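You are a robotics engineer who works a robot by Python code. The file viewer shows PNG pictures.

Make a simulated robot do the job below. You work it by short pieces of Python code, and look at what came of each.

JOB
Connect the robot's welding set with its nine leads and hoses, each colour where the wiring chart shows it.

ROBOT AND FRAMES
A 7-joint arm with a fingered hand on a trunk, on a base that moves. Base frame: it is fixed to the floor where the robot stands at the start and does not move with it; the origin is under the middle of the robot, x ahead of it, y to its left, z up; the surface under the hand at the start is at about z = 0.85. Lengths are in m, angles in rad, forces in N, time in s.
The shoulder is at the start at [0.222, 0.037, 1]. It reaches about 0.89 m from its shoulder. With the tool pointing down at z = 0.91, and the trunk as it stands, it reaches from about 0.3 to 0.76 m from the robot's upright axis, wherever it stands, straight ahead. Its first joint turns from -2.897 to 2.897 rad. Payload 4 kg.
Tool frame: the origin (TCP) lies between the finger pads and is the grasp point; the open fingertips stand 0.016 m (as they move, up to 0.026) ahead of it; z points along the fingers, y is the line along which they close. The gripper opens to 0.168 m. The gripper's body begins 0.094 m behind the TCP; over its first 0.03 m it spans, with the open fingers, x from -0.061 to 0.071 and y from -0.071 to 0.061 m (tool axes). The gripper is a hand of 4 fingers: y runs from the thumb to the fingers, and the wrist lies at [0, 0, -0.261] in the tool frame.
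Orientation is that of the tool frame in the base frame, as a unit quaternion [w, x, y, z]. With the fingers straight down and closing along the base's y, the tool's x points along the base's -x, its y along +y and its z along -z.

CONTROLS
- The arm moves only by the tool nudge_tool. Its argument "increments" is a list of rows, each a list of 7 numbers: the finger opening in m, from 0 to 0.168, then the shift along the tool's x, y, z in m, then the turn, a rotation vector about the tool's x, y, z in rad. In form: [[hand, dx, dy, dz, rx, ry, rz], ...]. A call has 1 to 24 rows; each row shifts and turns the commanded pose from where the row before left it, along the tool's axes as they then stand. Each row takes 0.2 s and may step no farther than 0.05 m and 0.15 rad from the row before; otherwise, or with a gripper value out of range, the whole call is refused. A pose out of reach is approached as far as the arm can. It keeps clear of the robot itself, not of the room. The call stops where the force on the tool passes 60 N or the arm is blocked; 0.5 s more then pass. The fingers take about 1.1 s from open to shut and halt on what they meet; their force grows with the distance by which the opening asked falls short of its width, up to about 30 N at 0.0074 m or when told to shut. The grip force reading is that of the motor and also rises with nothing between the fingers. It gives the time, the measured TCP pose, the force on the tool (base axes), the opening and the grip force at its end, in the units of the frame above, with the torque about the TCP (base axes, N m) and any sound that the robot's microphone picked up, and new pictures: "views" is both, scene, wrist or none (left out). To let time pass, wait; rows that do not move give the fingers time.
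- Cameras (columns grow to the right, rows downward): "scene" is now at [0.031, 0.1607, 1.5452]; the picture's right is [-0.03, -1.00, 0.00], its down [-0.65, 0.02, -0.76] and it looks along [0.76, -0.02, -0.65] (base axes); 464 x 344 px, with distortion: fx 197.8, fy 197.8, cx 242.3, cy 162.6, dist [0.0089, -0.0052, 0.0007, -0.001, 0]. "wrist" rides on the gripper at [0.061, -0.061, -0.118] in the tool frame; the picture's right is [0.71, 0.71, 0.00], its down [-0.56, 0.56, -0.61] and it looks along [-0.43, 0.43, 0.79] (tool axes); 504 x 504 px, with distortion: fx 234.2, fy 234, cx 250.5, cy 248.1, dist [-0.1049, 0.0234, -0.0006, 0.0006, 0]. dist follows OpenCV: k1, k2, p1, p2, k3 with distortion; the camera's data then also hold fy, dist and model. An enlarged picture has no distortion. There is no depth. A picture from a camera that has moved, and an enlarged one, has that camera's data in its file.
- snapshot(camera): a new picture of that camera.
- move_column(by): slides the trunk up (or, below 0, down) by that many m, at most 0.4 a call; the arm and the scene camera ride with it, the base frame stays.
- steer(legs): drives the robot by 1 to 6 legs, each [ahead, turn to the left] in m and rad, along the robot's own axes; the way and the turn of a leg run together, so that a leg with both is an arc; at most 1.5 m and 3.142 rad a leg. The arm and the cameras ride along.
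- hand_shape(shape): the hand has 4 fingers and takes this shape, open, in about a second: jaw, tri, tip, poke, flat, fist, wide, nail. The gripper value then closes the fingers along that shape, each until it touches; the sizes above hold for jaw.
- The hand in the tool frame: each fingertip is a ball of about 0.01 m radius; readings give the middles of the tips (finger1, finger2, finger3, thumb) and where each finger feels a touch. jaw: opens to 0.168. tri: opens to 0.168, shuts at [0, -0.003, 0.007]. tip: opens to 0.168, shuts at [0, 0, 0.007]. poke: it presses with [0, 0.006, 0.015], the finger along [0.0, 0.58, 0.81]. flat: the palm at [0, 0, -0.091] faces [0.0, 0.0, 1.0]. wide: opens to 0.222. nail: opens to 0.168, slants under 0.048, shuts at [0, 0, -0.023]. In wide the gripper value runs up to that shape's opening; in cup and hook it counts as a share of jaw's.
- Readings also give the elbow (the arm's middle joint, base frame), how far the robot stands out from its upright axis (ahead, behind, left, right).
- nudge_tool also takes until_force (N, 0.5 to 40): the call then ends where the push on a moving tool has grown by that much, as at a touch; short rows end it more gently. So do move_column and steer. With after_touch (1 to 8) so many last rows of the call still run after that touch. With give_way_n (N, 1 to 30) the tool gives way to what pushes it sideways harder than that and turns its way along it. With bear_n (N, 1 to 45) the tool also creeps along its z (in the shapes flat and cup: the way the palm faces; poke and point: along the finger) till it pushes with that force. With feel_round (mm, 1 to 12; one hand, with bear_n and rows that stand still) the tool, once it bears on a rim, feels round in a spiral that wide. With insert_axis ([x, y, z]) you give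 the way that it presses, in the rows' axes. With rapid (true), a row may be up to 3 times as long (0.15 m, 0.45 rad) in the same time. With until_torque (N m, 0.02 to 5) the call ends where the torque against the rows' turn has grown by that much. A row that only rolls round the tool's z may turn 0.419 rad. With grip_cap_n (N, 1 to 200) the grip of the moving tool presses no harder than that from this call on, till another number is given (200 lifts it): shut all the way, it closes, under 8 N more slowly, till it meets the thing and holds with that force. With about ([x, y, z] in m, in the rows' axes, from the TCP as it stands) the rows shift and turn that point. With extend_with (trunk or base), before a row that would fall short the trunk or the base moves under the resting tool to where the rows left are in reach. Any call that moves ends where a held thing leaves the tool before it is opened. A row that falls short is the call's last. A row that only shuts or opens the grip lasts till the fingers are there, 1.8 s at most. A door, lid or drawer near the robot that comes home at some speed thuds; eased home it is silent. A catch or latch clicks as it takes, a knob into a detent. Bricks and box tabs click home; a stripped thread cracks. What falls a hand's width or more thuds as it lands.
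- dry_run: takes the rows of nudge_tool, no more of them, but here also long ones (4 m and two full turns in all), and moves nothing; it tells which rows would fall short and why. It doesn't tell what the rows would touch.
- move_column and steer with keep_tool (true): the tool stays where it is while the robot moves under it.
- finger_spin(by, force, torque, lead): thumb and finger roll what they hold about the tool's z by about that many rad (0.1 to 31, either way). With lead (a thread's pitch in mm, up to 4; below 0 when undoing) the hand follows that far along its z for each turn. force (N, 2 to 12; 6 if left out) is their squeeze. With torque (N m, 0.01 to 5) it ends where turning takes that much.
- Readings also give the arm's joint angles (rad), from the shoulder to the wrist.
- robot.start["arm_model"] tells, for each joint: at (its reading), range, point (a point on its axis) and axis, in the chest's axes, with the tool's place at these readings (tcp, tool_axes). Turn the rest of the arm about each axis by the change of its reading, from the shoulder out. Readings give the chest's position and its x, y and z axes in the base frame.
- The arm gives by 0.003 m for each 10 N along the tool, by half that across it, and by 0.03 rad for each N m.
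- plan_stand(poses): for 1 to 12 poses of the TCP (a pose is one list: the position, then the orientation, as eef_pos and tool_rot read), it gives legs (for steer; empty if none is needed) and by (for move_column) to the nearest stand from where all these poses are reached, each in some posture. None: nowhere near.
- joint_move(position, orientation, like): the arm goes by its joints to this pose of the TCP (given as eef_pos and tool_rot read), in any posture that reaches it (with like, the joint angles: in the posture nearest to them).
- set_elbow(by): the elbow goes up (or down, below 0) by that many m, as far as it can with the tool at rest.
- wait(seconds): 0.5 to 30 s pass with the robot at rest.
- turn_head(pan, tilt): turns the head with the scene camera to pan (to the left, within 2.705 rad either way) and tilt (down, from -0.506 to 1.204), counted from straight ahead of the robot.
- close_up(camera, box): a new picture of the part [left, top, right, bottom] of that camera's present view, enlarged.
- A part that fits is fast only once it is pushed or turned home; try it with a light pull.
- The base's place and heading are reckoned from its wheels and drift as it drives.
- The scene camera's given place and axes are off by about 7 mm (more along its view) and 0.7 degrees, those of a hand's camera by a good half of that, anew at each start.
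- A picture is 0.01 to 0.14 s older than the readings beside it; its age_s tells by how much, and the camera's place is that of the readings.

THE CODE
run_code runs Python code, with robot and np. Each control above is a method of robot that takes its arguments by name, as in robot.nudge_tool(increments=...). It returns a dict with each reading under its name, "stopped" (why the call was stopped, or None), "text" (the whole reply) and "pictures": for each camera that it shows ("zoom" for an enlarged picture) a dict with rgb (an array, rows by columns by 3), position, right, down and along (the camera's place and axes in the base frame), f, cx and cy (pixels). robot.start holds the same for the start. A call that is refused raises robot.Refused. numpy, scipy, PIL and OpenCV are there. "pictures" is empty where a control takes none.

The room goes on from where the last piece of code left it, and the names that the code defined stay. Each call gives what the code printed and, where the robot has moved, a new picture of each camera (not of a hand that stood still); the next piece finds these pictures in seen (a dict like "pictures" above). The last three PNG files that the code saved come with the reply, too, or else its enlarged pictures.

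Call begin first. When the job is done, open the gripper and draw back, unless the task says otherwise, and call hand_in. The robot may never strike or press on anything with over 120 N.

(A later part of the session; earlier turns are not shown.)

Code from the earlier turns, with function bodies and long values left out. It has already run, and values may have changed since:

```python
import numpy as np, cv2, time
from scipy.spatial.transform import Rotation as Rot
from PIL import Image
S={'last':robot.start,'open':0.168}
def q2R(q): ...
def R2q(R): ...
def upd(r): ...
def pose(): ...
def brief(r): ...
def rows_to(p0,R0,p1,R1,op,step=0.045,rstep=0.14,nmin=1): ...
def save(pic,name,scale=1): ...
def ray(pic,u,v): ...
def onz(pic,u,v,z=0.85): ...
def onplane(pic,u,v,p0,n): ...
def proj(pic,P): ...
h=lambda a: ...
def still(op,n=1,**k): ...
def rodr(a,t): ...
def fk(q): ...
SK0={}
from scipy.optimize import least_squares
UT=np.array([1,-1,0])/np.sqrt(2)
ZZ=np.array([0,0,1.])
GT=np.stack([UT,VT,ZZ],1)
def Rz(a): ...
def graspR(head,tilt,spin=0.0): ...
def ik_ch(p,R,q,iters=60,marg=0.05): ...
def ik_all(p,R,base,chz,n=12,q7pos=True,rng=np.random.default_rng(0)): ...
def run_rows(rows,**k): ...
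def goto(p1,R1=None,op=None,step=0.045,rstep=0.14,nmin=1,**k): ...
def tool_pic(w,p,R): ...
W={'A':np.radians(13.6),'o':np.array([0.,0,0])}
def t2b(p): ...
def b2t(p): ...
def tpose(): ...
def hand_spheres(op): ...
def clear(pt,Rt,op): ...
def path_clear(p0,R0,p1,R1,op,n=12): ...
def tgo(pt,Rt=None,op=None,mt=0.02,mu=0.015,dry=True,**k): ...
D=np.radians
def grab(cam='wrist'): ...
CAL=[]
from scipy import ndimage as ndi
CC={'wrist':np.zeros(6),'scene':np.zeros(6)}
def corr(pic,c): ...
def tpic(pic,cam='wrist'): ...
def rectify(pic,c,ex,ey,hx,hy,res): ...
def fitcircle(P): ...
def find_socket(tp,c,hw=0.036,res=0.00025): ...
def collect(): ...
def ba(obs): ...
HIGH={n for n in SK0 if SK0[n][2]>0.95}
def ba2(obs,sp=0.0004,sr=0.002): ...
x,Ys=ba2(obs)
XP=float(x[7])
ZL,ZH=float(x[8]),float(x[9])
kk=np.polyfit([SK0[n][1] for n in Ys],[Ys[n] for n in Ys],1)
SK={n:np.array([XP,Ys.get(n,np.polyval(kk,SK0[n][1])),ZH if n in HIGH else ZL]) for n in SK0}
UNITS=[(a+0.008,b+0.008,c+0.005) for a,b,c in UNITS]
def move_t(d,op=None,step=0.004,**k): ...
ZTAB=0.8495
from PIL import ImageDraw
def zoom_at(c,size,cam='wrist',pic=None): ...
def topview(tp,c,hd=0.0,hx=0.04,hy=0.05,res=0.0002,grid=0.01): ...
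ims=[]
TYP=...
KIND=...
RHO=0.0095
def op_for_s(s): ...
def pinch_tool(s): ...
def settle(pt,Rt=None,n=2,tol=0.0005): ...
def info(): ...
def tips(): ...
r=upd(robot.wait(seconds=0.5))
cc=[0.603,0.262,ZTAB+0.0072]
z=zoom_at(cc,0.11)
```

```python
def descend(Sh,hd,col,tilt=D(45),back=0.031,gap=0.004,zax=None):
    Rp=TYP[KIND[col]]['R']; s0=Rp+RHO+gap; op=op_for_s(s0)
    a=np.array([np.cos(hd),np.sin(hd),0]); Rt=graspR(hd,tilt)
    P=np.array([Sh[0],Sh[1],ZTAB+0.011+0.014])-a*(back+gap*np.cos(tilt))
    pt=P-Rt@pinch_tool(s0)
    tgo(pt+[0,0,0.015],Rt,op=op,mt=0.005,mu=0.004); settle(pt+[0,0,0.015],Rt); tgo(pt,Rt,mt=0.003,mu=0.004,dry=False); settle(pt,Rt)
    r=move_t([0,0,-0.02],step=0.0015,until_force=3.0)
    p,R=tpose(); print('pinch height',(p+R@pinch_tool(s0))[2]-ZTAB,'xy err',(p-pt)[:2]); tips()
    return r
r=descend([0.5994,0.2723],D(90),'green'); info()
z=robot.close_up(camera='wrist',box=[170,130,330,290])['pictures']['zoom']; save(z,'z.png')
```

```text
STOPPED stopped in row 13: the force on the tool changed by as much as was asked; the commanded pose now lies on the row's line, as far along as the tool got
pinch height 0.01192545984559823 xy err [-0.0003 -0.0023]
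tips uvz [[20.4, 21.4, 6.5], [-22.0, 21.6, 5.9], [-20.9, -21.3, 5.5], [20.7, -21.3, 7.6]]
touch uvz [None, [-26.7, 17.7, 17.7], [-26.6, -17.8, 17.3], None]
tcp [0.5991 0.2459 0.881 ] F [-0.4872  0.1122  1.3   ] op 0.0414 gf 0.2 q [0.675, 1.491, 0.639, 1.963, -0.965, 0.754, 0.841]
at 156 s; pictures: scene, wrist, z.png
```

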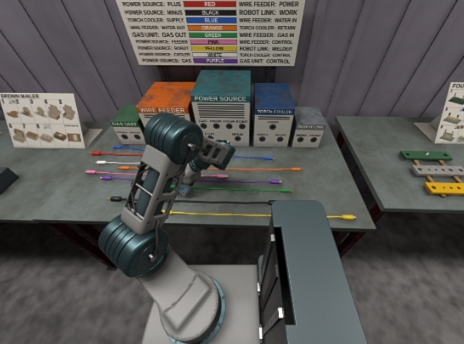

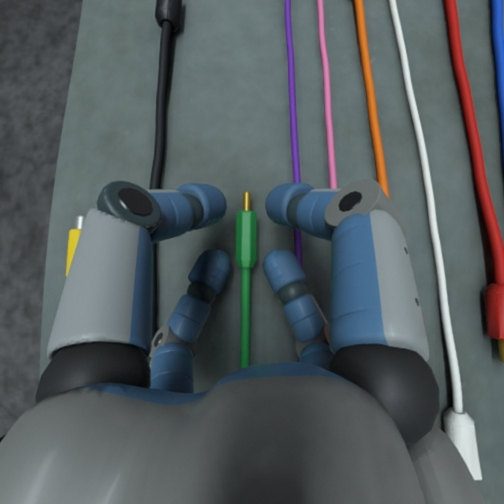

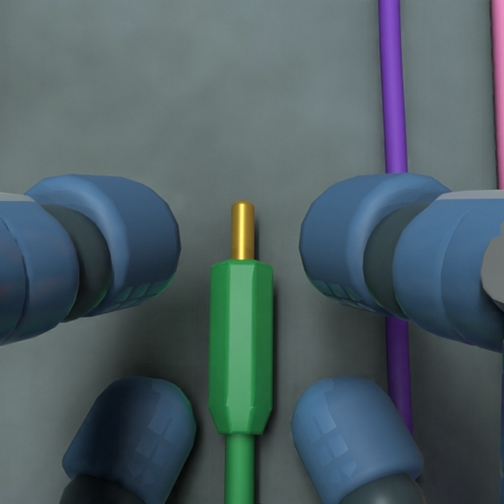

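```python
r=move_t([0,0,0.002]); r=move_t([-0.0007,0.005,0]); r=move_t([0,0,-0.004],step=0.001,until_force=2.5); info()
ims=[]
def zz(box=[170,130,330,290]): return robot.close_up(camera='wrist',box=box)['pictures']['zoom']
r=move_t([0,0,-0.0012],op=0.036); info(); tips()
r=move_t([0,0,-0.0014],op=0.030); r=still(0.030); info(); tips(); ims.append(zz()['rgb'])
r=still(0.026,2); info(); tips()
r=still(0.021,2); S['open']=0.021; info(); tips(); ims.append(zz()['rgb'])
print(r['text'])
Image.fromarray(np.hstack(ims)).save('z.png')
```

```text
STOPPED stopped in row 4: the force on the tool changed by as much as was asked; the commanded pose now lies on the row's line, as far along as the tool got
tcp [0.5987 0.2524 0.8808] F [-0.6296 -0.0602  2.    ] op 0.0411 gf 0.0 q [0.667, 1.487, 0.632, 1.972, -0.962, 0.744, 0.846]
tcp [0.5982 0.2516 0.8782] F [-0.0597 -0.7046  2.5   ] op 0.035 gf 0.2 q [0.667, 1.487, 0.637, 1.972, -0.96, 0.742, 0.841]
tips uvz [[8.7, 9.1, 0.2], [-12.6, 11.5, 2.0], [-12.1, -11.5, 0.6], [12.4, -12.5, 1.6]]
touch uvz [None, [-14.9, 8.1, 11.9], [-14.9, -7.1, 12.7], None]
tcp [0.5976 0.2524 0.8839] F [-1.7623  2.1504 19.9   ] op 0.0301 gf 0.1 q [0.668, 1.487, 0.63, 1.972, -0.97, 0.747, 0.846]
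tips uvz [[17.1, 16.7, 5.5], [-17.1, 17.1, 6.5], [-9.7, -9.8, 1.9], [16.1, -16.8, 7.6]]
touch uvz [None, None, [-13.3, -6.2, 13.0], None]
tcp [0.5984 0.2514 0.878 ] F [-0.1577  0.652   1.7   ] op 0.0249 gf 0.0 q [0.665, 1.489, 0.639, 1.972, -0.958, 0.74, 0.838]
tips uvz [[15.6, 15.3, 6.4], [-17.1, 17.1, 6.5], [-17.3, -17.4, 6.9], [16.1, -15.6, 7.3]]
touch uvz [None, [-21.8, 13.2, 17.5], None, None]
tcp [0.5987 0.2512 0.8779] F [0.4122 0.0077 1.7   ] op 0.0213 gf 0.0 q [0.665, 1.489, 0.641, 1.972, -0.956, 0.74, 0.838]
tips uvz [[12.7, 12.9, 6.4], [-14.8, 14.5, 6.8], [-14.8, -15.3, 6.5], [13.5, -13.1, 6.5]]
touch uvz [None, [-17.5, 7.7, 10.5], [-17.0, -7.8, 9.9], None]
t: 164.3
eef_pos: [0.527, 0.3792, 0.8779]
tool_rot: [-0.368, 0.807, 0.449, 0.106]
ft_force: [0.4, 0.1, 1.7]
mean force: [0.15, 0.06, 0.17]
moment: [-0.02, -0.01, -0.02]
opening: 0.0213
gripper_force: 0.0
shape: jaw
fingertips: [[0.0181, 0.0001, 0.0064], [-0.0002, 0.0207, 0.0068], [-0.0213, -0.0003, 0.0065], [0.0003, -0.0188, 0.0065]]
touch: [-, [-0.0069, 0.0178, 0.0105], [-0.0175, 0.0065, 0.0099], -]
joint angles: [0.665, 1.489, 0.641, 1.972, -0.956, 0.74, 0.838]
elbow: [0.3993, 0.1928, 1.263]
joints allow a turn about the tool's z of: [2.094, -4.538]
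trunk travel left (down, up): [-0.559, 0.031]
robot x, y, heading: [0.1741, 0.0409, 1.832]
stands out: [0.279, 0.26, 0.267, 0.488]
chest position: [0.1711, 0.0402, 1.0759]
chest axes: [[-0.2588, 0.9659, 0.0001], [-0.9659, -0.2588, 0.0], [0.0, -0.0001, 1.0]]
head pan, tilt: [-1.571, 0.799]
at 164 s; pictures: scene, wrist, z.png
```

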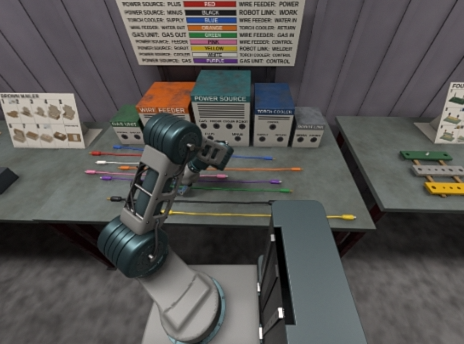

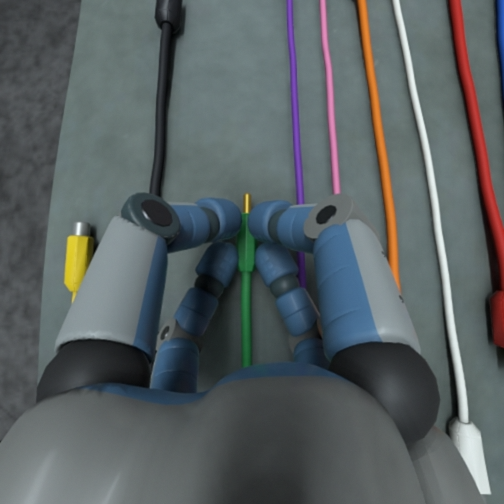

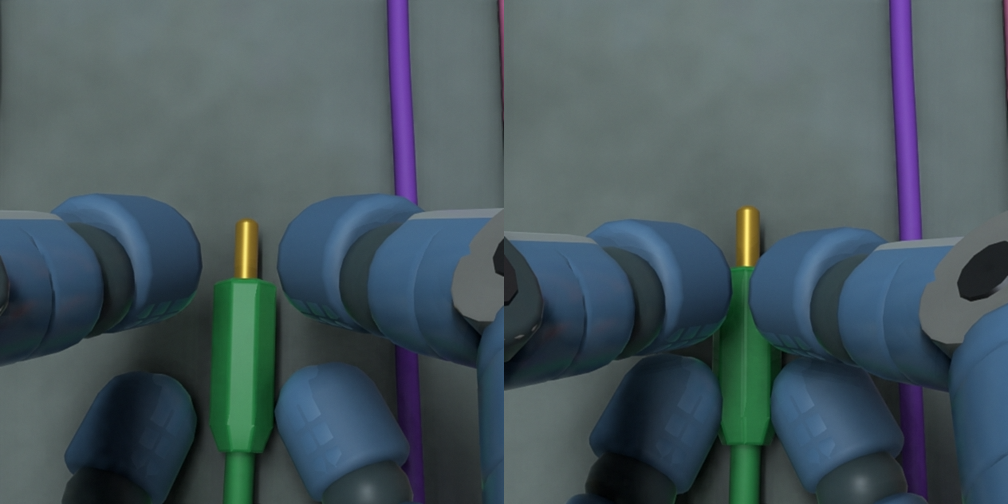

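```python
ims=[]
r=still(0.016,3); info(); tips(); ims.append(zz()['rgb'])
r=still(0.010,3); S['open']=0.010; info(); tips(); ims.append(zz()['rgb'])
Image.fromarray(np.hstack(ims)).save('z.png')
```

```text
tcp [0.5988 0.2512 0.8775] F [ 0.4872 -0.1122 -0.4   ] op 0.018 gf 10.5 q [0.665, 1.489, 0.641, 1.972, -0.956, 0.74, 0.836]
tips uvz [[5.3, 5.7, 1.7], [-12.5, 11.8, 6.0], [-12.9, -12.4, 6.0], [8.0, -8.4, 3.5]]
touch uvz [None, [-14.4, 7.5, 7.9], [-14.8, -6.9, 8.0], None]
tcp [0.5981 0.2511 0.8786] F [-0.0898 -0.3898 -0.2   ] op 0.018 gf 29.8 q [0.665, 1.489, 0.641, 1.972, -0.956, 0.738, 0.836]
tips uvz [[3.4, 4.1, 0.0], [-11.9, 12.6, 6.1], [-10.9, -10.5, 4.5], [8.1, -7.6, 4.0]]
touch uvz [None, [-13.4, 5.9, 8.4], [-12.4, -5.4, 7.3], None]
at 172 s; pictures: scene, wrist, z.png
```

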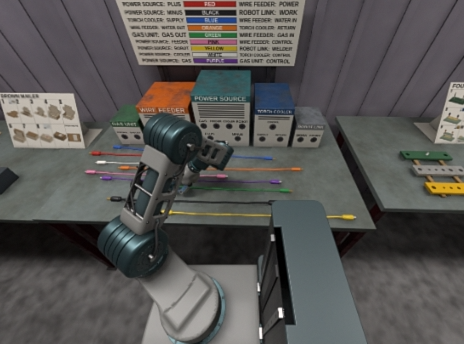

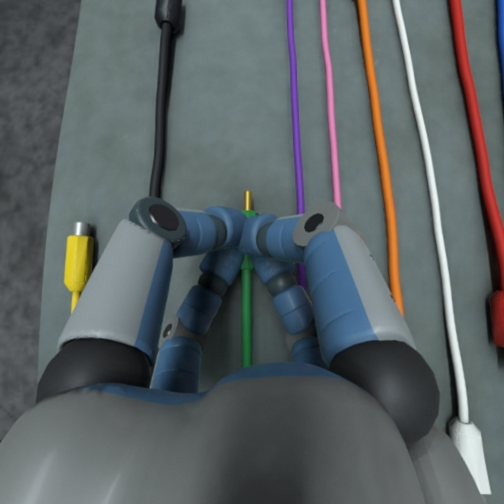

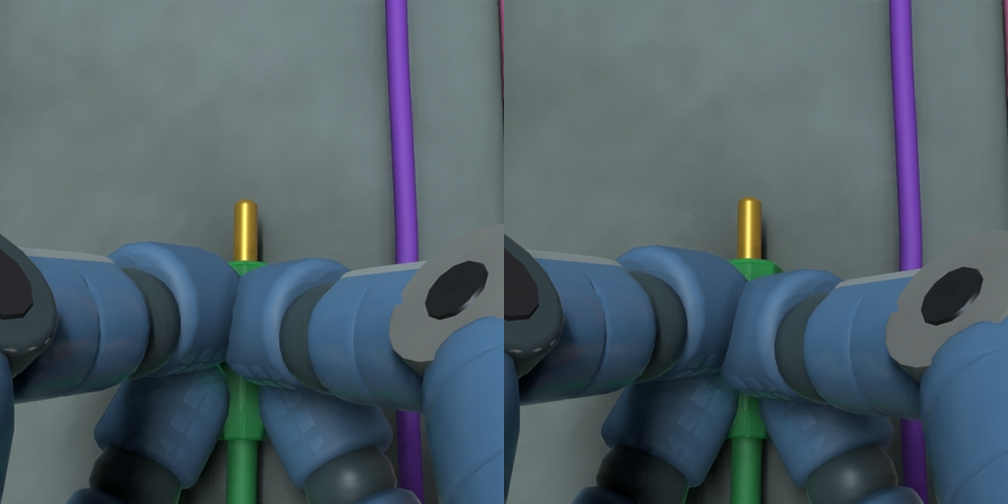

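```python
r=move_t([0,0,0.015],step=0.003); info(); tips(); print(r['stopped'])
z=zz(); save(z,'z.png')
```

```text
tcp [0.5994 0.2509 0.8917] F [-0.502  -0.3975 -0.4   ] op 0.018 gf 29.9 q [0.675, 1.482, 0.599, 1.976, -0.986, 0.763, 0.88]
tips uvz [[3.4, 4.1, 0.0], [-11.9, 12.6, 6.1], [-10.9, -10.5, 4.5], [8.1, -7.6, 4.0]]
touch uvz [None, [-13.4, 6.5, 8.5], [-12.0, -5.7, 6.5], None]
None
at 176 s; pictures: scene, wrist, z.png
```

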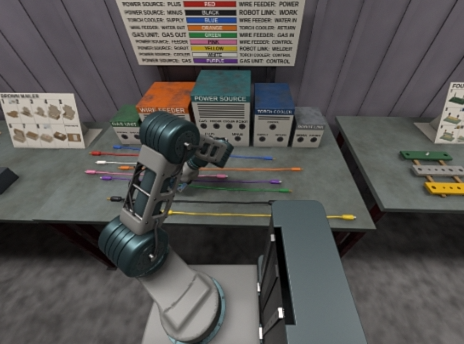

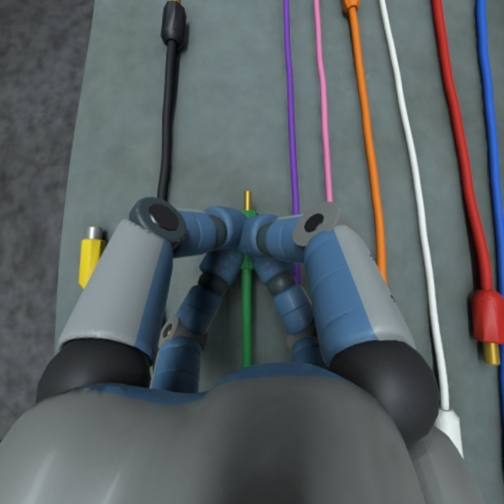

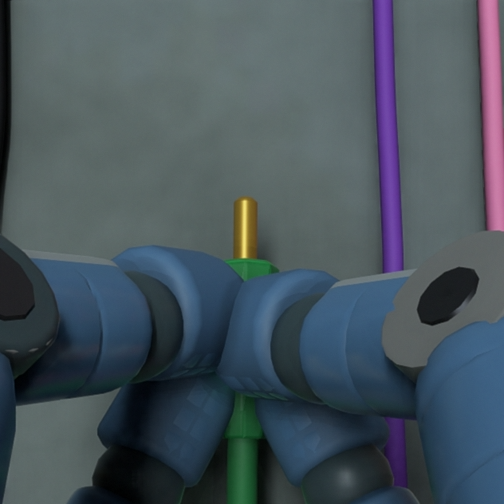

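```python
z_a=zz([215,175,285,245])
r=move_t([0,-0.02,0.07],step=0.02); r=upd(robot.wait(seconds=2)); info(); tips()
z_b=zz([215,175,285,245]); p,R=tpose()
zs=zoom_at(p,0.2,'scene')
Image.fromarray(np.hstack([z_a['rgb'],z_b['rgb'],cv2.resize(zs['rgb'],(672,504))])).save('z.png')
```

```text
tcp [0.5994 0.2318 0.9629] F [-0.0378  0.727  -0.4   ] op 0.018 gf 29.9 q [0.778, 1.443, 0.431, 1.958, -1.178, 0.895, 1.084]
tips uvz [[3.4, 4.1, 0.0], [-11.9, 12.6, 6.1], [-10.9, -10.5, 4.5], [8.1, -7.6, 4.0]]
touch uvz [None, [-13.4, 5.4, 8.1], [-12.5, -6.3, 7.7], None]
at 184 s; pictures: scene, wrist, z.png
```

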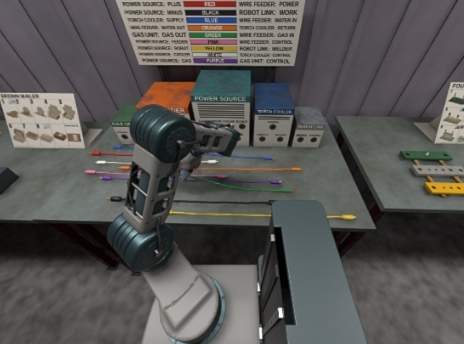

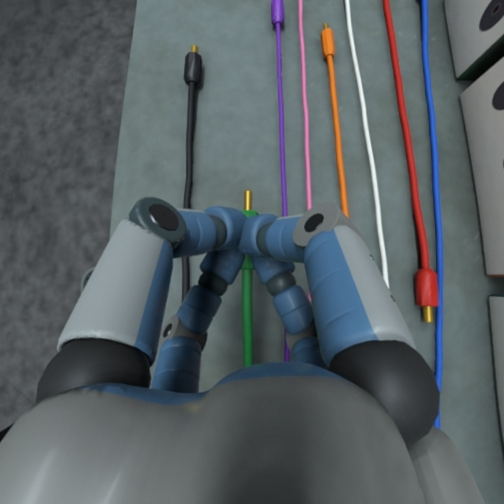

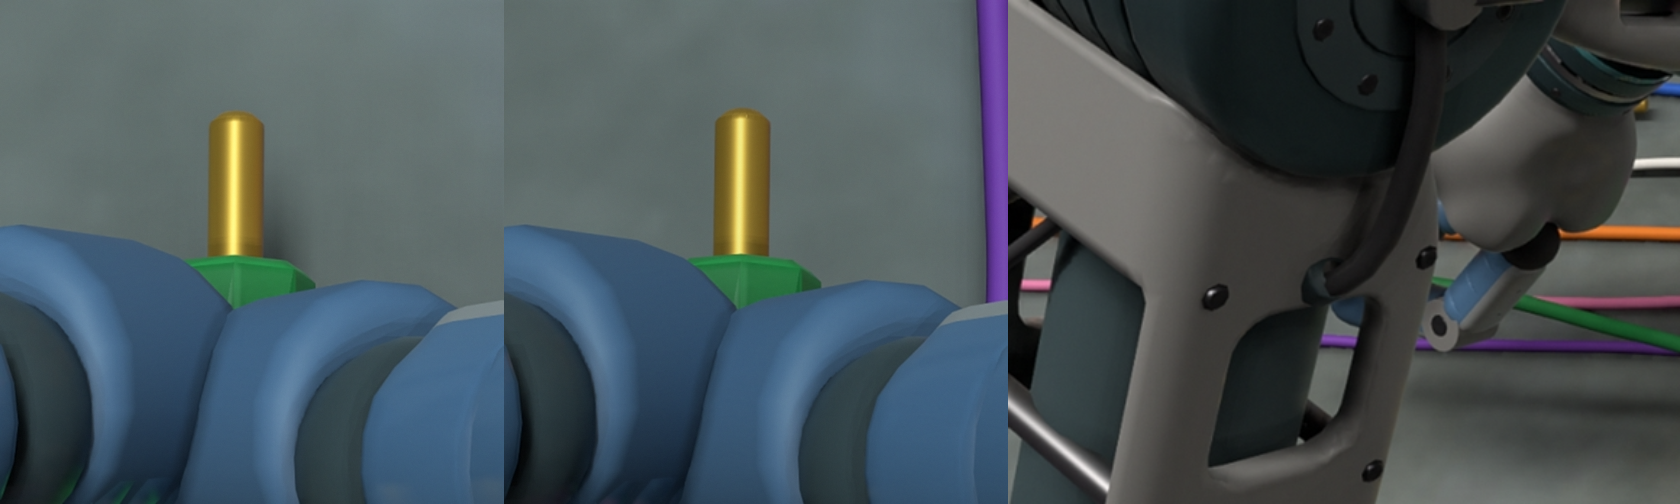

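```python
r=tgo([0.592,0.252,0.895],mt=0.003,step=0.02); r=move_t([0,0,-0.025],step=0.002,until_force=2.0); info()
r=move_t([0,0,0.001]); r=still(0.034,2); S['open']=0.034; tips()
r=move_t([0,-0.01,0.08],step=0.02); info()
r=tgo([0.68,0.0,1.03],graspR(0,D(35)),op=0.07); info()
# reach study for the right-pointing picks, table frame, robot heading 90 deg
def base_t():
    x,y,hd=S['last']['robot x, y, heading']; p=b2t([x,y,0]); return np.array([p[0],p[1],hd-W['A']])
print(base_t())
for nm,P,hd in [('blueR',[0.786,-0.172,0.88],-95),('ins',[0.85,-0.138,0.925],0)]:
  for bx in (0.18,0.21):
    for by in [-0.1,0,0.1,0.2,0.3]:
        o=ik_all(np.array(P),graspR(D(hd),D(45)),(bx,by,np.pi/2),1.08,n=10)
        print(nm,bx,by,len(o),(round(o[0][0],2),o[0][1].round(2)) if o else '')
```

```text
STOPPED stopped in row 11: the force on the tool changed by as much as was asked; the commanded pose now lies on the row's line, as far along as the tool got
tcp [0.5909 0.2516 0.8774] F [ 0.5924 -0.5469  1.    ] op 0.018 gf 30.2 q [0.674, 1.487, 0.621, 2.012, -0.941, 0.731, 0.808]
tips uvz [[18.0, 18.3, 5.7], [-18.5, 19.4, 5.7], [-18.5, -18.5, 5.9], [18.8, -19.2, 7.1]]
touch uvz [None, [-23.8, 14.6, 17.1], [-24.2, -15.6, 17.2], None]
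tcp [0.5898 0.2419 0.9583] F [-0.1122 -0.4872 -0.4   ] op 0.0331 gf 0.0 q [0.754, 1.452, 0.41, 2.011, -1.136, 0.873, 1.045]
tcp [ 0.6825 -0.001   1.0309] F [-0.7122  0.4719 -0.2   ] op 0.0695 gf 0.1 q [0.784, 1.58, 0.012, 2.026, -0.49, 0.569, 1.977]
[0.1788 0.0008 1.6056]
blueR 0.18 -0.1 1 (np.float64(0.12), array([0.9 , 0.63, 1.32, 0.6 , 1.35, 0.77, 2.86]))
blueR 0.18 0 2 (np.float64(0.12), array([0.99, 0.72, 1.26, 0.7 , 1.16, 0.69, 2.88]))
blueR 0.18 0.1 2 (np.float64(0.24), array([1.19, 0.67, 1.33, 0.56, 1.09, 0.68, 2.76]))
blueR 0.18 0.2 6 (np.float64(0.3), array([1.6 , 0.33, 1.36, 0.49, 1.06, 0.68, 2.71]))
blueR 0.18 0.3 0 
blueR 0.21 -0.1 6 (np.float64(0.12), array([0.65, 0.93, 1.29, 0.67, 1.27, 0.74, 2.89]))
blueR 0.21 0 4 (np.float64(0.11), array([0.78, 1.  , 1.24, 0.74, 1.1 , 0.66, 2.89]))
blueR 0.21 0.1 5 (np.float64(0.23), array([0.98, 0.96, 1.3 , 0.62, 1.01, 0.64, 2.78]))
blueR 0.21 0.2 4 (np.float64(0.31), array([1.3 , 0.75, 1.35, 0.51, 0.96, 0.65, 2.69]))
blueR 0.21 0.3 2 (np.float64(0.34), array([ 2.03, -0.02,  1.39,  0.44,  1.02,  0.67,  2.67]))
ins 0.18 -0.1 9 (np.float64(0.94), array([ 0.79,  1.38,  0.66,  1.62, -0.42,  0.15,  1.97]))
ins 0.18 0 5 (np.float64(0.61), array([ 2.2 , -0.31,  0.46,  1.95, -0.23, -0.03,  2.12]))
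ins 0.18 0.1 1 (np.float64(0.87), array([ 1.48,  0.96,  0.76,  1.47, -0.6 ,  0.29,  1.85]))
ins 0.18 0.2 2 (np.float64(0.73), array([ 1.62,  0.93,  1.02,  0.97, -0.74,  0.51,  1.96]))
ins 0.18 0.3 3 (np.float64(0.42), array([ 2.29,  0.21,  1.29,  0.46, -0.81,  0.67,  2.18]))
ins 0.21 -0.1 8 (np.float64(0.75), array([ 0.85,  1.36,  0.55,  1.82, -0.44,  0.09,  1.91]))
ins 0.21 0 8 (np.float64(0.73), array([ 0.78,  1.63,  0.81,  1.36, -0.59,  0.32,  1.9 ]))
ins 0.21 0.1 6 (np.float64(0.69), array([ 2.09,  0.17,  0.52,  1.87, -0.47,  0.08,  1.86]))
ins 0.21 0.2 4 (np.float64(0.82), array([ 1.97,  0.53,  0.77,  1.44, -0.64,  0.32,  1.83]))
ins 0.21 0.3 5 (np.float64(0.65), array([ 2.13,  0.46,  1.14,  0.75, -0.81,  0.59,  2.03]))
at 197 s; pictures: scene, wrist
```

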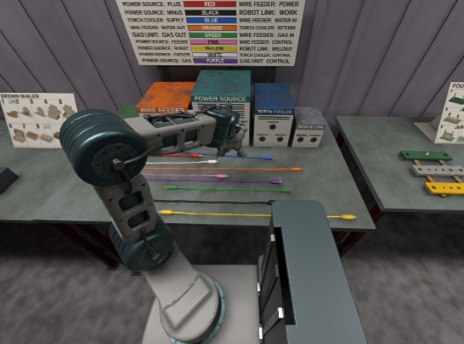

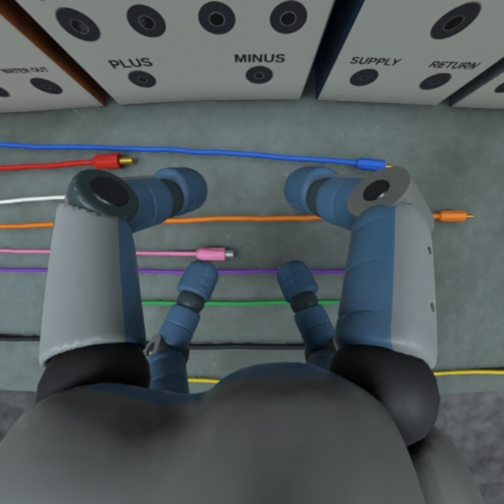

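```python
def arm_pts():
    r=S['last']; _,_,pts,axs=fk(r['joint angles']); C=np.array(r['chest axes']).T; c=np.array(r['chest position'])
    return np.array([b2t(c+C@p) for p in pts]), np.array([Rz(W['A']).T@C@a for a in axs])
r=tgo([0.64,-0.12,1.05],graspR(D(-50),D(40))); info()
pts,axs=arm_pts(); print(pts,axs[5])
z=zoom_at(pts[5],0.55,'scene'); tp=tpic(z,'scene'); im=Image.fromarray(z['rgb']).resize((928,696)); d=ImageDraw.Draw(im)
for c,rs in [(pts[5],(0.05,0.075)),(pts[4],(0.06,))]:
    u,v=proj(tp,c)[0]*2; dist=(c-tp['position'])@tp['along']
    for rr in rs:
        k=rr/dist*tp['f']*2; d.ellipse([u-k,v-k,u+k,v+k],outline=(255,255,0))
a,b=proj(tp,np.array([pts[5]-0.06*axs[5],pts[5]+0.06*axs[5]]))*2; d.line([*a,*b],fill=(255,0,0))
im.save('z.png')
```

```text
tcp [ 0.64   -0.1188  1.05  ] F [ 1.0495 -0.3444 -0.4   ] op 0.0695 gf 0.1 q [0.698, 1.471, 0.019, 1.984, 0.22, 0.457, 2.501]
[[ 0.1738  0.0607  0.9161]
 [ 0.2759  0.1916  0.9961]
 [ 0.2759  0.1916  1.0759]
 [ 0.3106  0.1697  1.3374]
 [ 0.4858  0.0592  1.2813]
 [ 0.5331  0.01    1.2507]
 [ 0.5619 -0.0244  1.197 ]] [ 0.6882  0.7197 -0.0916]
at 199 s; pictures: scene, wrist, z.png
```

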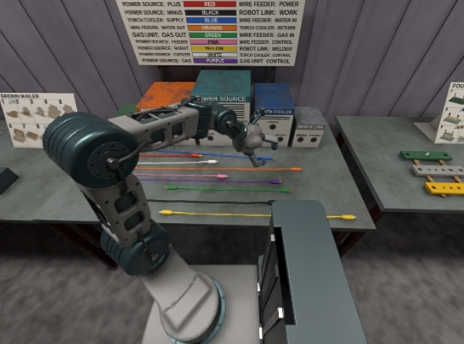

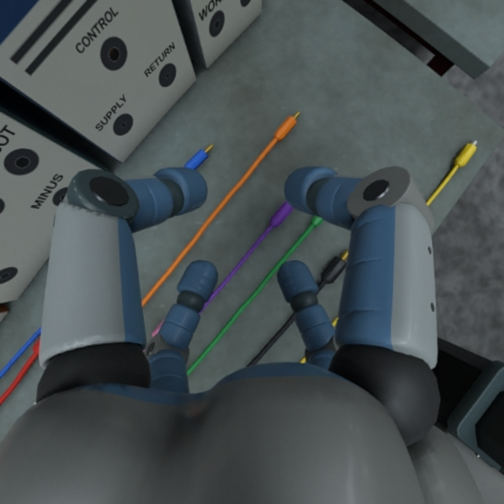

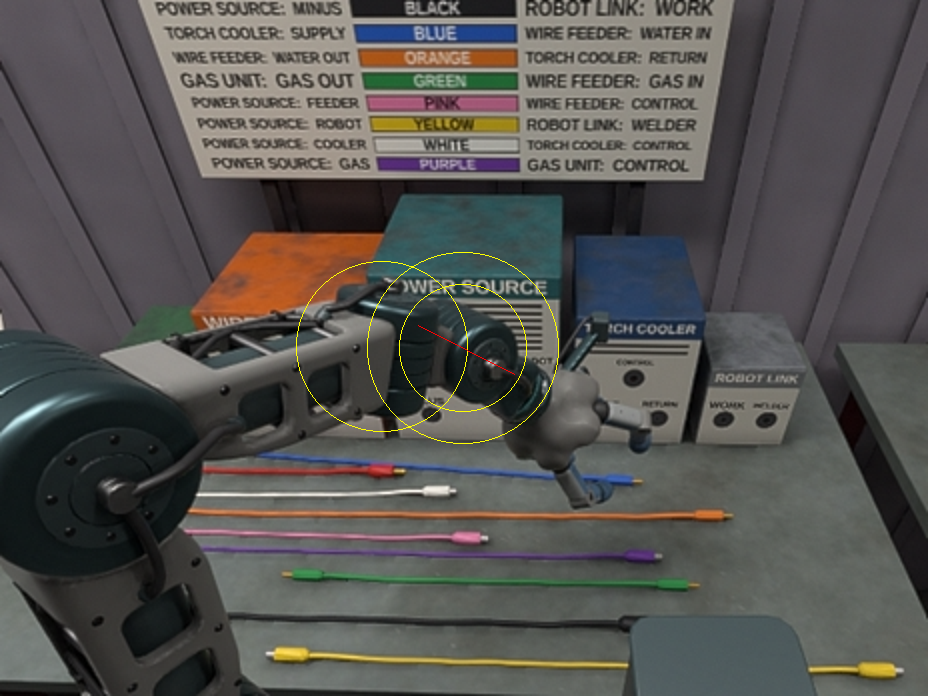

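```python
def hand_spheres(op):
    rt=0.0085+op/2; rk=0.05+0.17*op
    Sp=[]
    for d in ([1,0,0],[0,1,0],[-1,0,0],[0,-1,0]):
        d=np.array(d,float); tip=d*rt+[0,0,0.007]; kn=d*rk+[0,0,-0.047]; ba=d*0.046+[0,0,-0.105]
        for s,rr in ((0,0.011),(0.33,0.010),(0.66,0.011),(1,0.014)): Sp.append(np.r_[tip+(kn-tip)*s,rr])
        for s in (0.5,1): Sp.append(np.r_[kn+(ba-kn)*s,0.016])
    Sp+=[[0,0,-0.135,0.058],[0.066,-0.066,-0.126,0.018],[0,0,-0.2,0.042],[0,0,-0.261,0.06]]
    return np.array(Sp)
def plug_frame(x):
    a=np.array([np.cos(x[3])*np.cos(x[4]),np.sin(x[3])*np.cos(x[4]),np.sin(x[4])]); l=np.array([-np.sin(x[3]),np.cos(x[3]),0]); return np.stack([a,l,np.cross(a,l)],1)
def plug_model(kind):
    t=TYP[kind]; an=np.arange(8)*np.pi/4+np.pi/8; Rc=t['R']/np.cos(np.pi/8); ring=lambda s,r,an:np.c_[np.full(len(an),s),r*np.cos(an),r*np.sin(an)]
    body=np.vstack([ring(0,Rc-0.0006,an),ring(-0.0007,Rc,an),ring(-0.034,Rc,an),ring(-0.040,t['cr']*1.6,an)])
    a2=np.arange(32)*np.pi/16; ch=0.0011
    pin=np.vstack([ring(0,t['pr'],a2),ring(t['pl']-ch,t['pr'],a2),ring(t['pl']-0.3*ch,t['pr']-0.3*ch,a2),ring(t['pl'],t['pr']-ch,a2)])
    return body,pin
def pproj(tp,P):
    if 'dist' in tp: return proj(tp,P)
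    P=P-tp['position']; Z=P@tp['along']; return np.c_[tp['f']*(P@tp['right'])/Z+tp['cx'],tp['f']*(P@tp['down'])/Z+tp['cy']]
def contour(tp,x,kind,parts='bp',sp=3.0):
    F=plug_frame(x); ms=plug_model(kind); uv=[pproj(tp,x[:3]+m@F.T).astype(np.float32) for m in ms]
    hull=[cv2.convexHull(u,returnPoints=False)[:,0] for u in uv]; M=[];N=[];Lb=[]
    for k,nm in enumerate('bp'):
        if nm not in parts: continue
        H=hull[k]; cen=uv[k][H].mean(0); acc=0
        for i,j in zip(H,np.roll(H,-1)):
            e=uv[k][j]-uv[k][i]; ln=np.linalg.norm(e)
            if ln<1e-6: continue
            n=np.array([e[1],-e[0]])/ln
            if n@(uv[k][i]-cen)<0: n=-n
            s=acc
            while s<ln:
                q=uv[k][i]+e*s/ln; m=ms[k][i]+(ms[k][j]-ms[k][i])*s/ln; s+=sp
                if k==1 and (m[0]<0.001 or cv2.pointPolygonTest(uv[0][hull[0]],(float(q[0]),float(q[1])),True)>-3): continue
                if k==0 and m[0]<-0.0385: continue
                M.append(m);N.append(n);Lb.append(k)
            acc=s-ln
    return np.array(M),np.array(N),np.array(Lb)
def labgrad(rgb,sig):
    lab=cv2.cvtColor(np.ascontiguousarray(rgb),cv2.COLOR_RGB2LAB).astype(np.float32)*np.array([0.5,1,1],np.float32)
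    lab=cv2.GaussianBlur(lab,(0,0),sig); return np.gradient(lab,axis=1),np.gradient(lab,axis=0)
def gsample(g,uv,N):
    u=uv[...,0].astype(np.float32);v=uv[...,1].astype(np.float32)
    gx=cv2.remap(g[0],u,v,cv2.INTER_LINEAR);gy=cv2.remap(g[1],u,v,cv2.INTER_LINEAR)
    return np.linalg.norm(gx*N[...,0,None]+gy*N[...,1,None],axis=-1)
def refine(tp,x,kind,sd,parts='bp',Ls=(6,4,2.5,2.5),x0=None):
    g=labgrad(tp['rgb'],1.0); x=np.array(x,float); x0=x.copy() if x0 is None else np.array(x0,float); sd=np.array(sd)
    for Lp in Ls:
        M,N,Lb=contour(tp,x,kind,parts); uv=pproj(tp,x[:3]+M@plug_frame(x).T); ts=np.arange(-Lp,Lp+0.01,0.1)
        G=gsample(g,uv[:,None]+ts[None,:,None]*N[:,None],N[:,None]); G=ndi.gaussian_filter1d(G,4,axis=1); k=G.argmax(1); gm=G.max(1)
        ok=(k>0)&(k<len(ts)-1)&(gm>1.0); tg=uv+ts[k][:,None]*N
        f=lambda y:np.r_[(((pproj(tp,y[:3]+M@plug_frame(y).T)-tg)*N).sum(1))[ok]/0.5,(y-x0)/sd]
        s=least_squares(f,x,loss='cauchy',x_scale=[.001,.001,.001,.02,.02]); x=s.x
    e=f(x)[:-5]*0.5
    return x,(np.abs(e)<1).sum()/len(M)
def overlay(tp,x,kind,parts='bp',scale=1):
    im=cv2.resize(np.ascontiguousarray(tp['rgb']),None,fx=scale,fy=scale,interpolation=cv2.INTER_CUBIC); M,N,Lb=contour(tp,x,kind,parts,sp=7)
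    for u,v in (pproj(tp,x[:3]+M@plug_frame(x).T)+0.5)*scale-0.5: cv2.circle(im,(int(round(u)),int(round(v))),1,(255,0,255),-1)
    return im
def find_plug(tp,col,Sh,hd,rng=0.012,hr=14,z=None,zsd=1e-5):
    kind=KIND[col]; g=labgrad(tp['rgb'],2.0); best=(-1,None); z=ZTAB+TYP[kind]['R'] if z is None else z
    dx=np.arange(-rng,rng+1e-9,0.0005); DX,DY=[a.ravel() for a in np.meshgrid(dx,dx)]
    for dh in np.arange(-hr,hr+0.1,2):
        x=np.array([Sh[0],Sh[1],z,hd+D(dh),0]); M,N,Lb=contour(tp,x,kind,sp=8); P=x[:3]+M@plug_frame(x).T
        uv=pproj(tp,(P[None]+np.c_[DX,DY,0*DX][:,None]).reshape(-1,3)).reshape(len(DX),-1,2)
        sc=np.sqrt(np.minimum(gsample(g,uv,N[None]),8)).mean(1); k=sc.argmax()
        if sc[k]>best[0]: best=(sc[k],x+[DX[k],DY[k],0,0,0])
    x,q=refine(tp,best[1],kind,[0.003,0.003,zsd,0.1,1e-4 if zsd<1e-4 else 0.05]); print(col,'shoulder',x[:3],'head',np.degrees(x[3:]).round(1),'fit',round(q,2)); return x
def sock_obs(tp,names=None,maxd=0.45):
    out={}
    for n,c in SK.items():
        if names and n not in names: continue
        if n in DONE or (c-tp['position'])@tp['along']<0.05 or np.linalg.norm(c-tp['position'])>maxd: continue
        u,v=proj(tp,c)[0]
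        if not(10<u<tp['rgb'].shape[1]-10 and 10<v<tp['rgb'].shape[0]-10): continue
        b=find_socket(tp,c)
        if b: out[n]=proj(tp,b[0])[0]
    return out
DONE={}
def localise(pics,sa=0.02,sx=0.02):
    A0,o0=W['A'],W['o'].copy(); piv=tpose()[0]*[0,1,0]+[XP,0,0]; pb=t2b(piv)
    for it in range(2):
        ob=[sock_obs(tpic(w)) for w in pics]
        def setW(x): W['A']=A0+x[0]; W['o']=pb+Rz(A0)@[x[1],x[2],0]-Rz(W['A'])@piv
        def res(x):
            setW(x); out=[x[:3]/[sa,sx,sx]]
            for i,w in enumerate(pics):
                c=x[3+6*i:9+6*i]; tp=corr(tpic(w),c); out.append(c/([0.0006]*3+[0.002]*3))
                out+=[(proj(tp,SK[n])[0]-uv)/0.15 for n,uv in ob[i].items()]
            return np.concatenate(out)
        s=least_squares(res,np.zeros(3+6*len(pics)),loss='soft_l1'); setW(s.x)
    print('localise',[list(o) for o in ob],'dA deg',np.degrees(s.x[0]).round(2),'dxy',s.x[1:3],'cost',round(s.cost,1),'base',base_t())
def drive_to(by,bx=0.185):
    b=base_t(); d=by-b[1]
    if abs(d)<0.01: return
    lean=np.clip(-(bx-b[0])/d,-0.03,0.03) if abs(d)>0.1 else 0.0
    legs=[]; dh=np.pi/2+lean-b[2]
    if abs(dh)>0.008: legs.append([0,float(dh)])
    legs.append([float(d),0])
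    r=upd(robot.steer(legs=legs)); print('base',base_t(),r['stopped'])
r=tgo([0.68,-0.1,1.03],graspR(0,D(55)),op=0.168)
drive_to(0.17); r=upd(robot.wait(seconds=0.5)); w1=grab()
r=tgo([0.70,-0.10,1.02],graspR(D(-10),D(60))); r=upd(robot.wait(seconds=0.5)); w2=grab()
localise([w1,w2]); info()
```

```text
base [0.1838 0.167  1.5466] None
localise [['W_POWER', 'P_GAS', 'P_FEEDER', 'P_COOLER', 'P_ROBOT', 'P_PLUS', 'P_MINUS', 'T_CTRL'], ['P_FEEDER', 'P_ROBOT', 'P_MINUS', 'T_CTRL', 'T_SUP', 'T_RET']] dA deg -0.02 dxy [ 0.0003 -0.0025] cost 2.4 base [0.1834 0.1691 1.547 ]
tcp [ 0.7002 -0.0985  1.0206] F [ 0.1501 -0.2397 -0.3   ] op 0.167 gf 0.1 q [1.203, 1.696, 0.473, 1.815, -0.942, 0.161, 1.693]
at 205 s; pictures: scene, wrist
```

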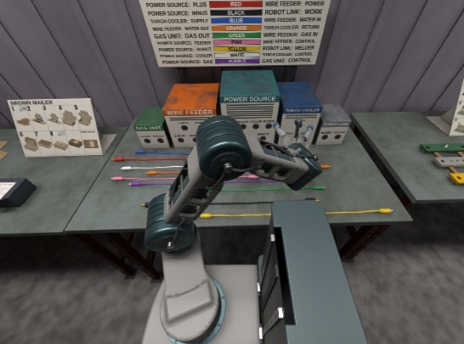

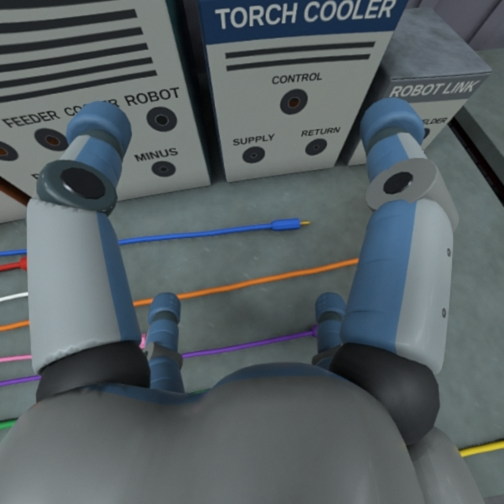

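```python
def hover(Sh,hd,col,hh=None,tilt=D(45),zh=0.93,op=0.07,**k):
    hh=hd if hh is None else hh
    a=np.array([np.cos(hh),np.sin(hh),0]); c=np.array([Sh[0],Sh[1],ZTAB+0.008])
    tgo(np.array([Sh[0],Sh[1],zh])-a*0.022,graspR(hh,tilt),op=op); upd(robot.wait(seconds=0.5))
    return look_plug(Sh,hd,col,**k)
def look_plug(Sh,hd,col,**k):
    c=np.array([Sh[0],Sh[1],ZTAB+0.008])
    z=zoom_at(c-0.012*np.array([np.cos(hd),np.sin(hd),0]),0.11); tp=tpic(z); x=find_plug(tp,col,Sh,hd,**k)
    Image.fromarray(overlay(tp,x,KIND[col])).save('z.png'); return x
r=tgo([0.75,-0.14,0.99],graspR(D(-50),D(45)),op=0.07); info()
x=hover([0.786,-0.187],D(-94),'blue',hh=D(-88)); info()
```

```text
tcp [ 0.7501 -0.1381  0.989 ] F [0.1647 0.27   0.    ] op 0.072 gf 0.5 q [1.075, 1.25, 0.515, 1.583, 0.061, 0.253, 2.407]
blue shoulder [ 0.7844 -0.186   0.8567] head [-94.1  -0. ] fit 0.69
tcp [ 0.785  -0.1646  0.9319] F [ 0.4346  0.1053 -0.2   ] op 0.0701 gf 0.2 q [1.323, 0.625, 1.03, 0.927, 0.873, 0.574, 2.775]
at 210 s; pictures: scene, wrist, z.png
```

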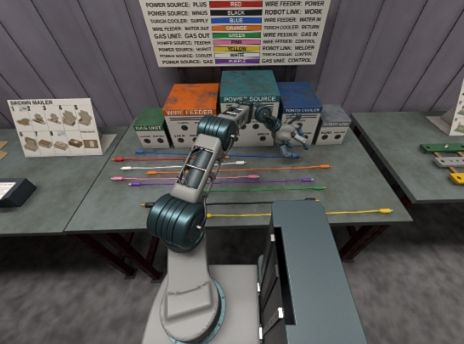

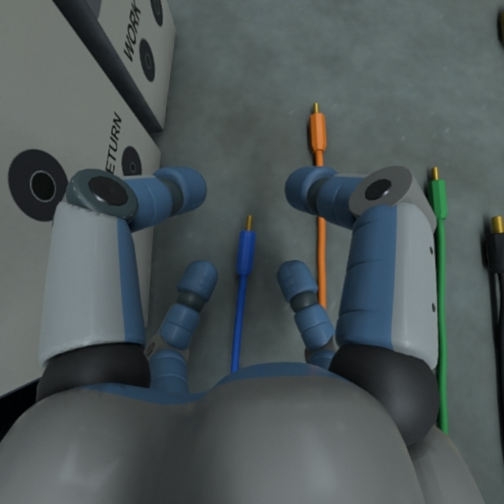

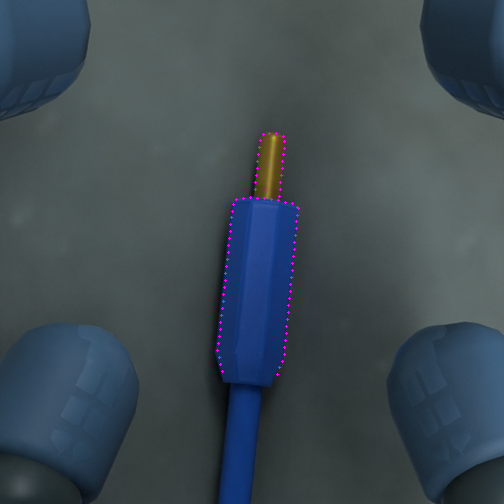

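```python
RHO=0.0076
def shoulder_ahead(col,back=0.029): return back+(-(TYP[KIND[col]]['R']+RHO+0.0025)+0.0102)*0.707
def descend(x,col,hh=None,tilt=D(45),back=0.029,gap=0.002,touch=True):
    Rp=TYP[KIND[col]]['R']; s0=Rp+RHO+gap; op=op_for_s(s0); hd=x[3]; hh=hd if hh is None else hh
    a=np.array([np.cos(hd),np.sin(hd),0]); Rt=graspR(hh,tilt); s=Rp+RHO
    C=x[:3]-a*back; ct=-(s+0.0025)*UT+0.0102*ZZ
    pt=C-Rt@ct; pt[2]=ZTAB+0.012-(Rt@pinch_tool(s0))[2]
    up=np.array([0,0,max(0.016,x[2]+Rp-ZTAB)])
    tgo(pt+up+[0,0,0.006],Rt,op=op,mt=0.005,mu=0.004); settle(pt+up,Rt,n=3)
    z=zz([190,150,310,300]); tp=tpic(z)
    x2,q=refine(tp,x,KIND[col],[0.002,0.002,1e-5,0.03,1e-4],Ls=(10,6,3,2.5))
    p,R=tpose(); rt=np.array([a[1],-a[0],0]); tipsb=p+np.array(S['last']['fingertips'])@R.T
    lat=(x2[:3]-a*back-(tipsb[1]+tipsb[2])/2)@rt; fw=(x2[:3]-x[:3])@a-(p-pt)@a
    print('refit',round(q,2),'lat',round(lat*1000,1),'fw',round(fw*1000,1))
    if q>0.3 and max(abs(lat),abs(fw))>0.0005: move_t(np.clip(lat,-.003,.003)*rt+np.clip(fw,-.003,.003)*a)
    if touch:
        r=move_t([0,0,-up[2]-0.005],step=0.0015,until_force=2.5)
        p,R=tpose(); print('pinch height',round((p+R@pinch_tool(s0))[2]-ZTAB,4)); tips()
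    return x2
def close_on(col,lift=0.0005):
    Rp=TYP[KIND[col]]['R']; oc=op_for_s(Rp+RHO)
    if lift: move_t([0,0,lift])
    for d in (0.003,0.009,0.016):
        r=still(max(oc-d,0),2)
    S['open']=max(oc-0.016,0); print('op',r['opening'],'gf',r['gripper_force'],'F',r['ft_force']); tips()
x2=descend(x,'blue',hh=D(-92)); info(); save(zz(),'z.png')
```

```text
refit 0.71 lat -1.8 fw 1.7
STOPPED stopped in row 14: the force on the tool changed by as much as was asked; the commanded pose now lies on the row's line, as far along as the tool got
pinch height 0.0116
tips uvz [[17.7, 17.0, 5.4], [-16.8, 16.6, 6.3], [-16.6, -16.6, 6.2], [17.4, -17.7, 6.6]]
touch uvz [None, [-22.6, 13.7, 18.2], [-21.9, -13.0, 16.3], None]
tcp [ 0.788  -0.1642  0.8779] F [1.2065 0.3382 2.4   ] op 0.0304 gf 0.0 q [1.368, 0.553, 1.178, 0.846, 0.902, 0.559, 2.864]
at 216 s; pictures: scene, wrist, z.png
```

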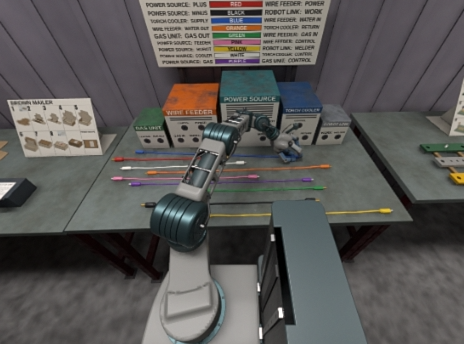

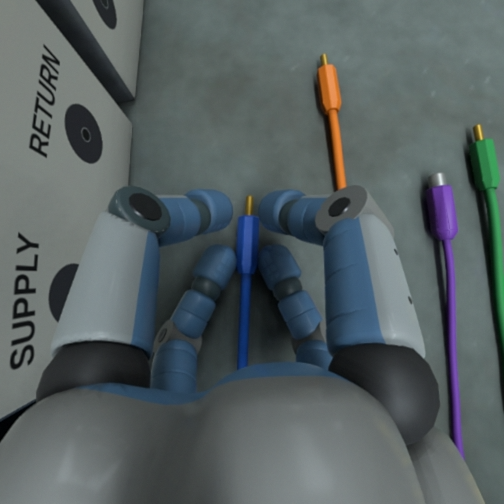

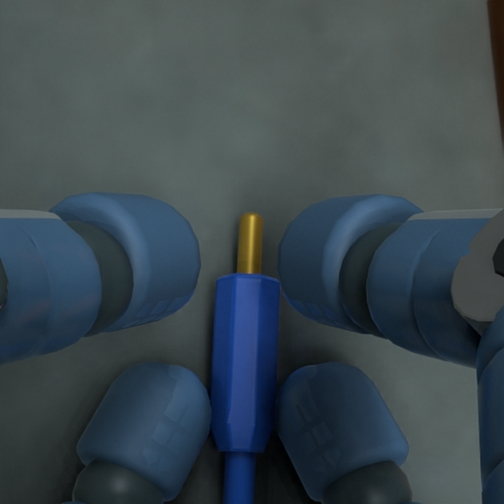

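```python
PBOX=[210,165,290,245]
def hand_pic(z):
    # picture in the hand's (u,v,z) frame, from the nominal mount
    d=dict(z); M=np.array([[0.7071,0.7071,0],[-0.5595,0.5595,-0.6115],[-0.4324,0.4324,0.7913]])
    Hh=graspR(0,D(45))   # hand as if heading 0, tilt 45, TCP at the origin
    d['position']=Hh@MOUNT_P
    for k,vv in zip(('right','down','along'),MOUNT_R): d[k]=Hh@vv
    return corr(d,CC['wrist'])
ms=[tool_pic(*c) for c in CAL]; MOUNT_P=np.mean([m['position'] for m in ms],0); MOUNT_R=[np.mean([m[k] for m in ms],0) for k in ('right','down','along')]
print(MOUNT_P,MOUNT_R,np.std([m['position'] for m in ms],0))
def to_hand(x):
    p,R=tpose(); Q=graspR(0,D(45))@R.T; a=Q@plug_frame(x)[:,0]; return np.r_[Q@(x[:3]-p),np.arctan2(a[1],a[0]),np.arcsin(a[2])]
def pin_meas(z,xh,kind):
    tp=hand_pic(z); t=TYP[kind]; F=plug_frame(xh); ray_=xh[:3]-tp['position']; ray_/=np.linalg.norm(ray_)
    lt=np.cross(F[:,0],ray_); lt/=np.linalg.norm(lt); res=0.00002
    ss=np.arange(0.002,t['pl']-0.002,0.0002); ll=np.arange(-t['pr']-0.0012,t['pr']+0.0012,res)
    uv=pproj(tp,(xh[:3]+ss[:,None,None]*F[:,0]+ll[None,:,None]*lt).reshape(-1,3)).reshape(len(ss),len(ll),2).astype(np.float32)
    im=cv2.remap(z['rgb'].astype(np.float32),uv[...,0],uv[...,1],cv2.INTER_CUBIC).mean(0)
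    g=np.linalg.norm(ndi.gaussian_filter1d(im,4,axis=0,order=1),axis=1); out=[]
    for sg in (-1,1):
        m=np.abs(ll-sg*t['pr'])<0.0005; k=np.where(m)[0][g[m].argmax()]; w=g[k-8:k+9]-g[k-8:k+9].min(); out.append((ll[k-8:k+9]*w).sum()/w.sum())
    return out[1]-out[0]
def fit_hand(z,xh,kind,sd=(0.004,0.003,1e-5,0.08,1e-4)):
    tp=hand_pic(z); g=labgrad(tp['rgb'],1.5); best=(-1,None)
    DX,DY=[a.ravel() for a in np.meshgrid(np.arange(-0.005,0.0071,0.0002),np.arange(-0.005,0.0051,0.0002))]
    for dh in np.arange(-9,9.1,1.5):
        x=xh+[0,0,0,D(dh),0]; M,N,Lb=contour(tp,x,kind,'p',sp=4); P=x[:3]+M@plug_frame(x).T
        uv=pproj(tp,(P[None]+np.c_[DX,DY,0*DX][:,None]).reshape(-1,3)).reshape(len(DX),-1,2)
        wt=np.where(M[:,0]>TYP[kind]['pl']-0.001,2.0,1.0)
        sc=(np.sqrt(np.minimum(gsample(g,uv,N[None]),5))*wt).sum(1)/wt.sum(); k=sc.argmax()
        if sc[k]>best[0]: best=(sc[k],x+[DX[k],DY[k],0,0,0])
    x,q=refine(tp,best[1],kind,sd,'p',Ls=(3,2.5,2.5)); return x,q,tp
zr=zz(PBOX); xh0=to_hand(x2); xh0[2]=ZTAB+0.0072-tpose()[0][2]; xr,q,tpr=fit_hand(zr,xh0,'hose'); wr=pin_meas(zr,xr,'hose'); print(xh0,xr,q,wr)
close_on('blue')
r=move_t([0,0,0.03],step=0.005); tips()
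z=zz(PBOX); xh,q,tph=fit_hand(z,xr+[0.002,0,0.003,0,0],'hose'); w_=pin_meas(z,xh,'hose'); print(xh,q,w_)
Image.fromarray(np.hstack([overlay(tpr,xr,'hose','p'),overlay(tph,xh,'hose','p')])).save('z.png')
```

```text
[ 0.0609 -0.0612 -0.1181] [array([0.7068, 0.7074, 0.0006]), array([-0.5578,  0.558 , -0.6144]), array([-0.435 ,  0.4339,  0.789 ])] [0.0006 0.0009 0.0006]
[ 0.0232 -0.0012 -0.0212 -0.0426  0.0006] [ 0.0224 -0.0018 -0.0212 -0.0482  0.0006] 0.9347826086956522 0.005667271037022739
op 0.0246 gf 29.7 F [-0.5, 0.9, -0.2]
tips uvz [[1.8, 1.7, -2.3], [-10.3, 11.0, 4.2], [-10.3, -10.7, 4.2], [8.1, -7.3, 1.1]]
touch uvz [None, [-13.5, 6.0, 8.4], [-13.5, -6.7, 9.6], None]
tips uvz [[1.8, 1.7, -2.3], [-10.3, 11.0, 4.2], [-10.3, -10.7, 4.2], [8.1, -7.3, 1.1]]
touch uvz [None, [-13.3, 6.4, 7.8], [-12.7, -6.4, 9.2], None]
[ 0.0259 -0.0019 -0.0182 -0.0287  0.0006] 0.946236559139785 0.005582398399083927
at 236 s; pictures: scene, wrist, z.png
```

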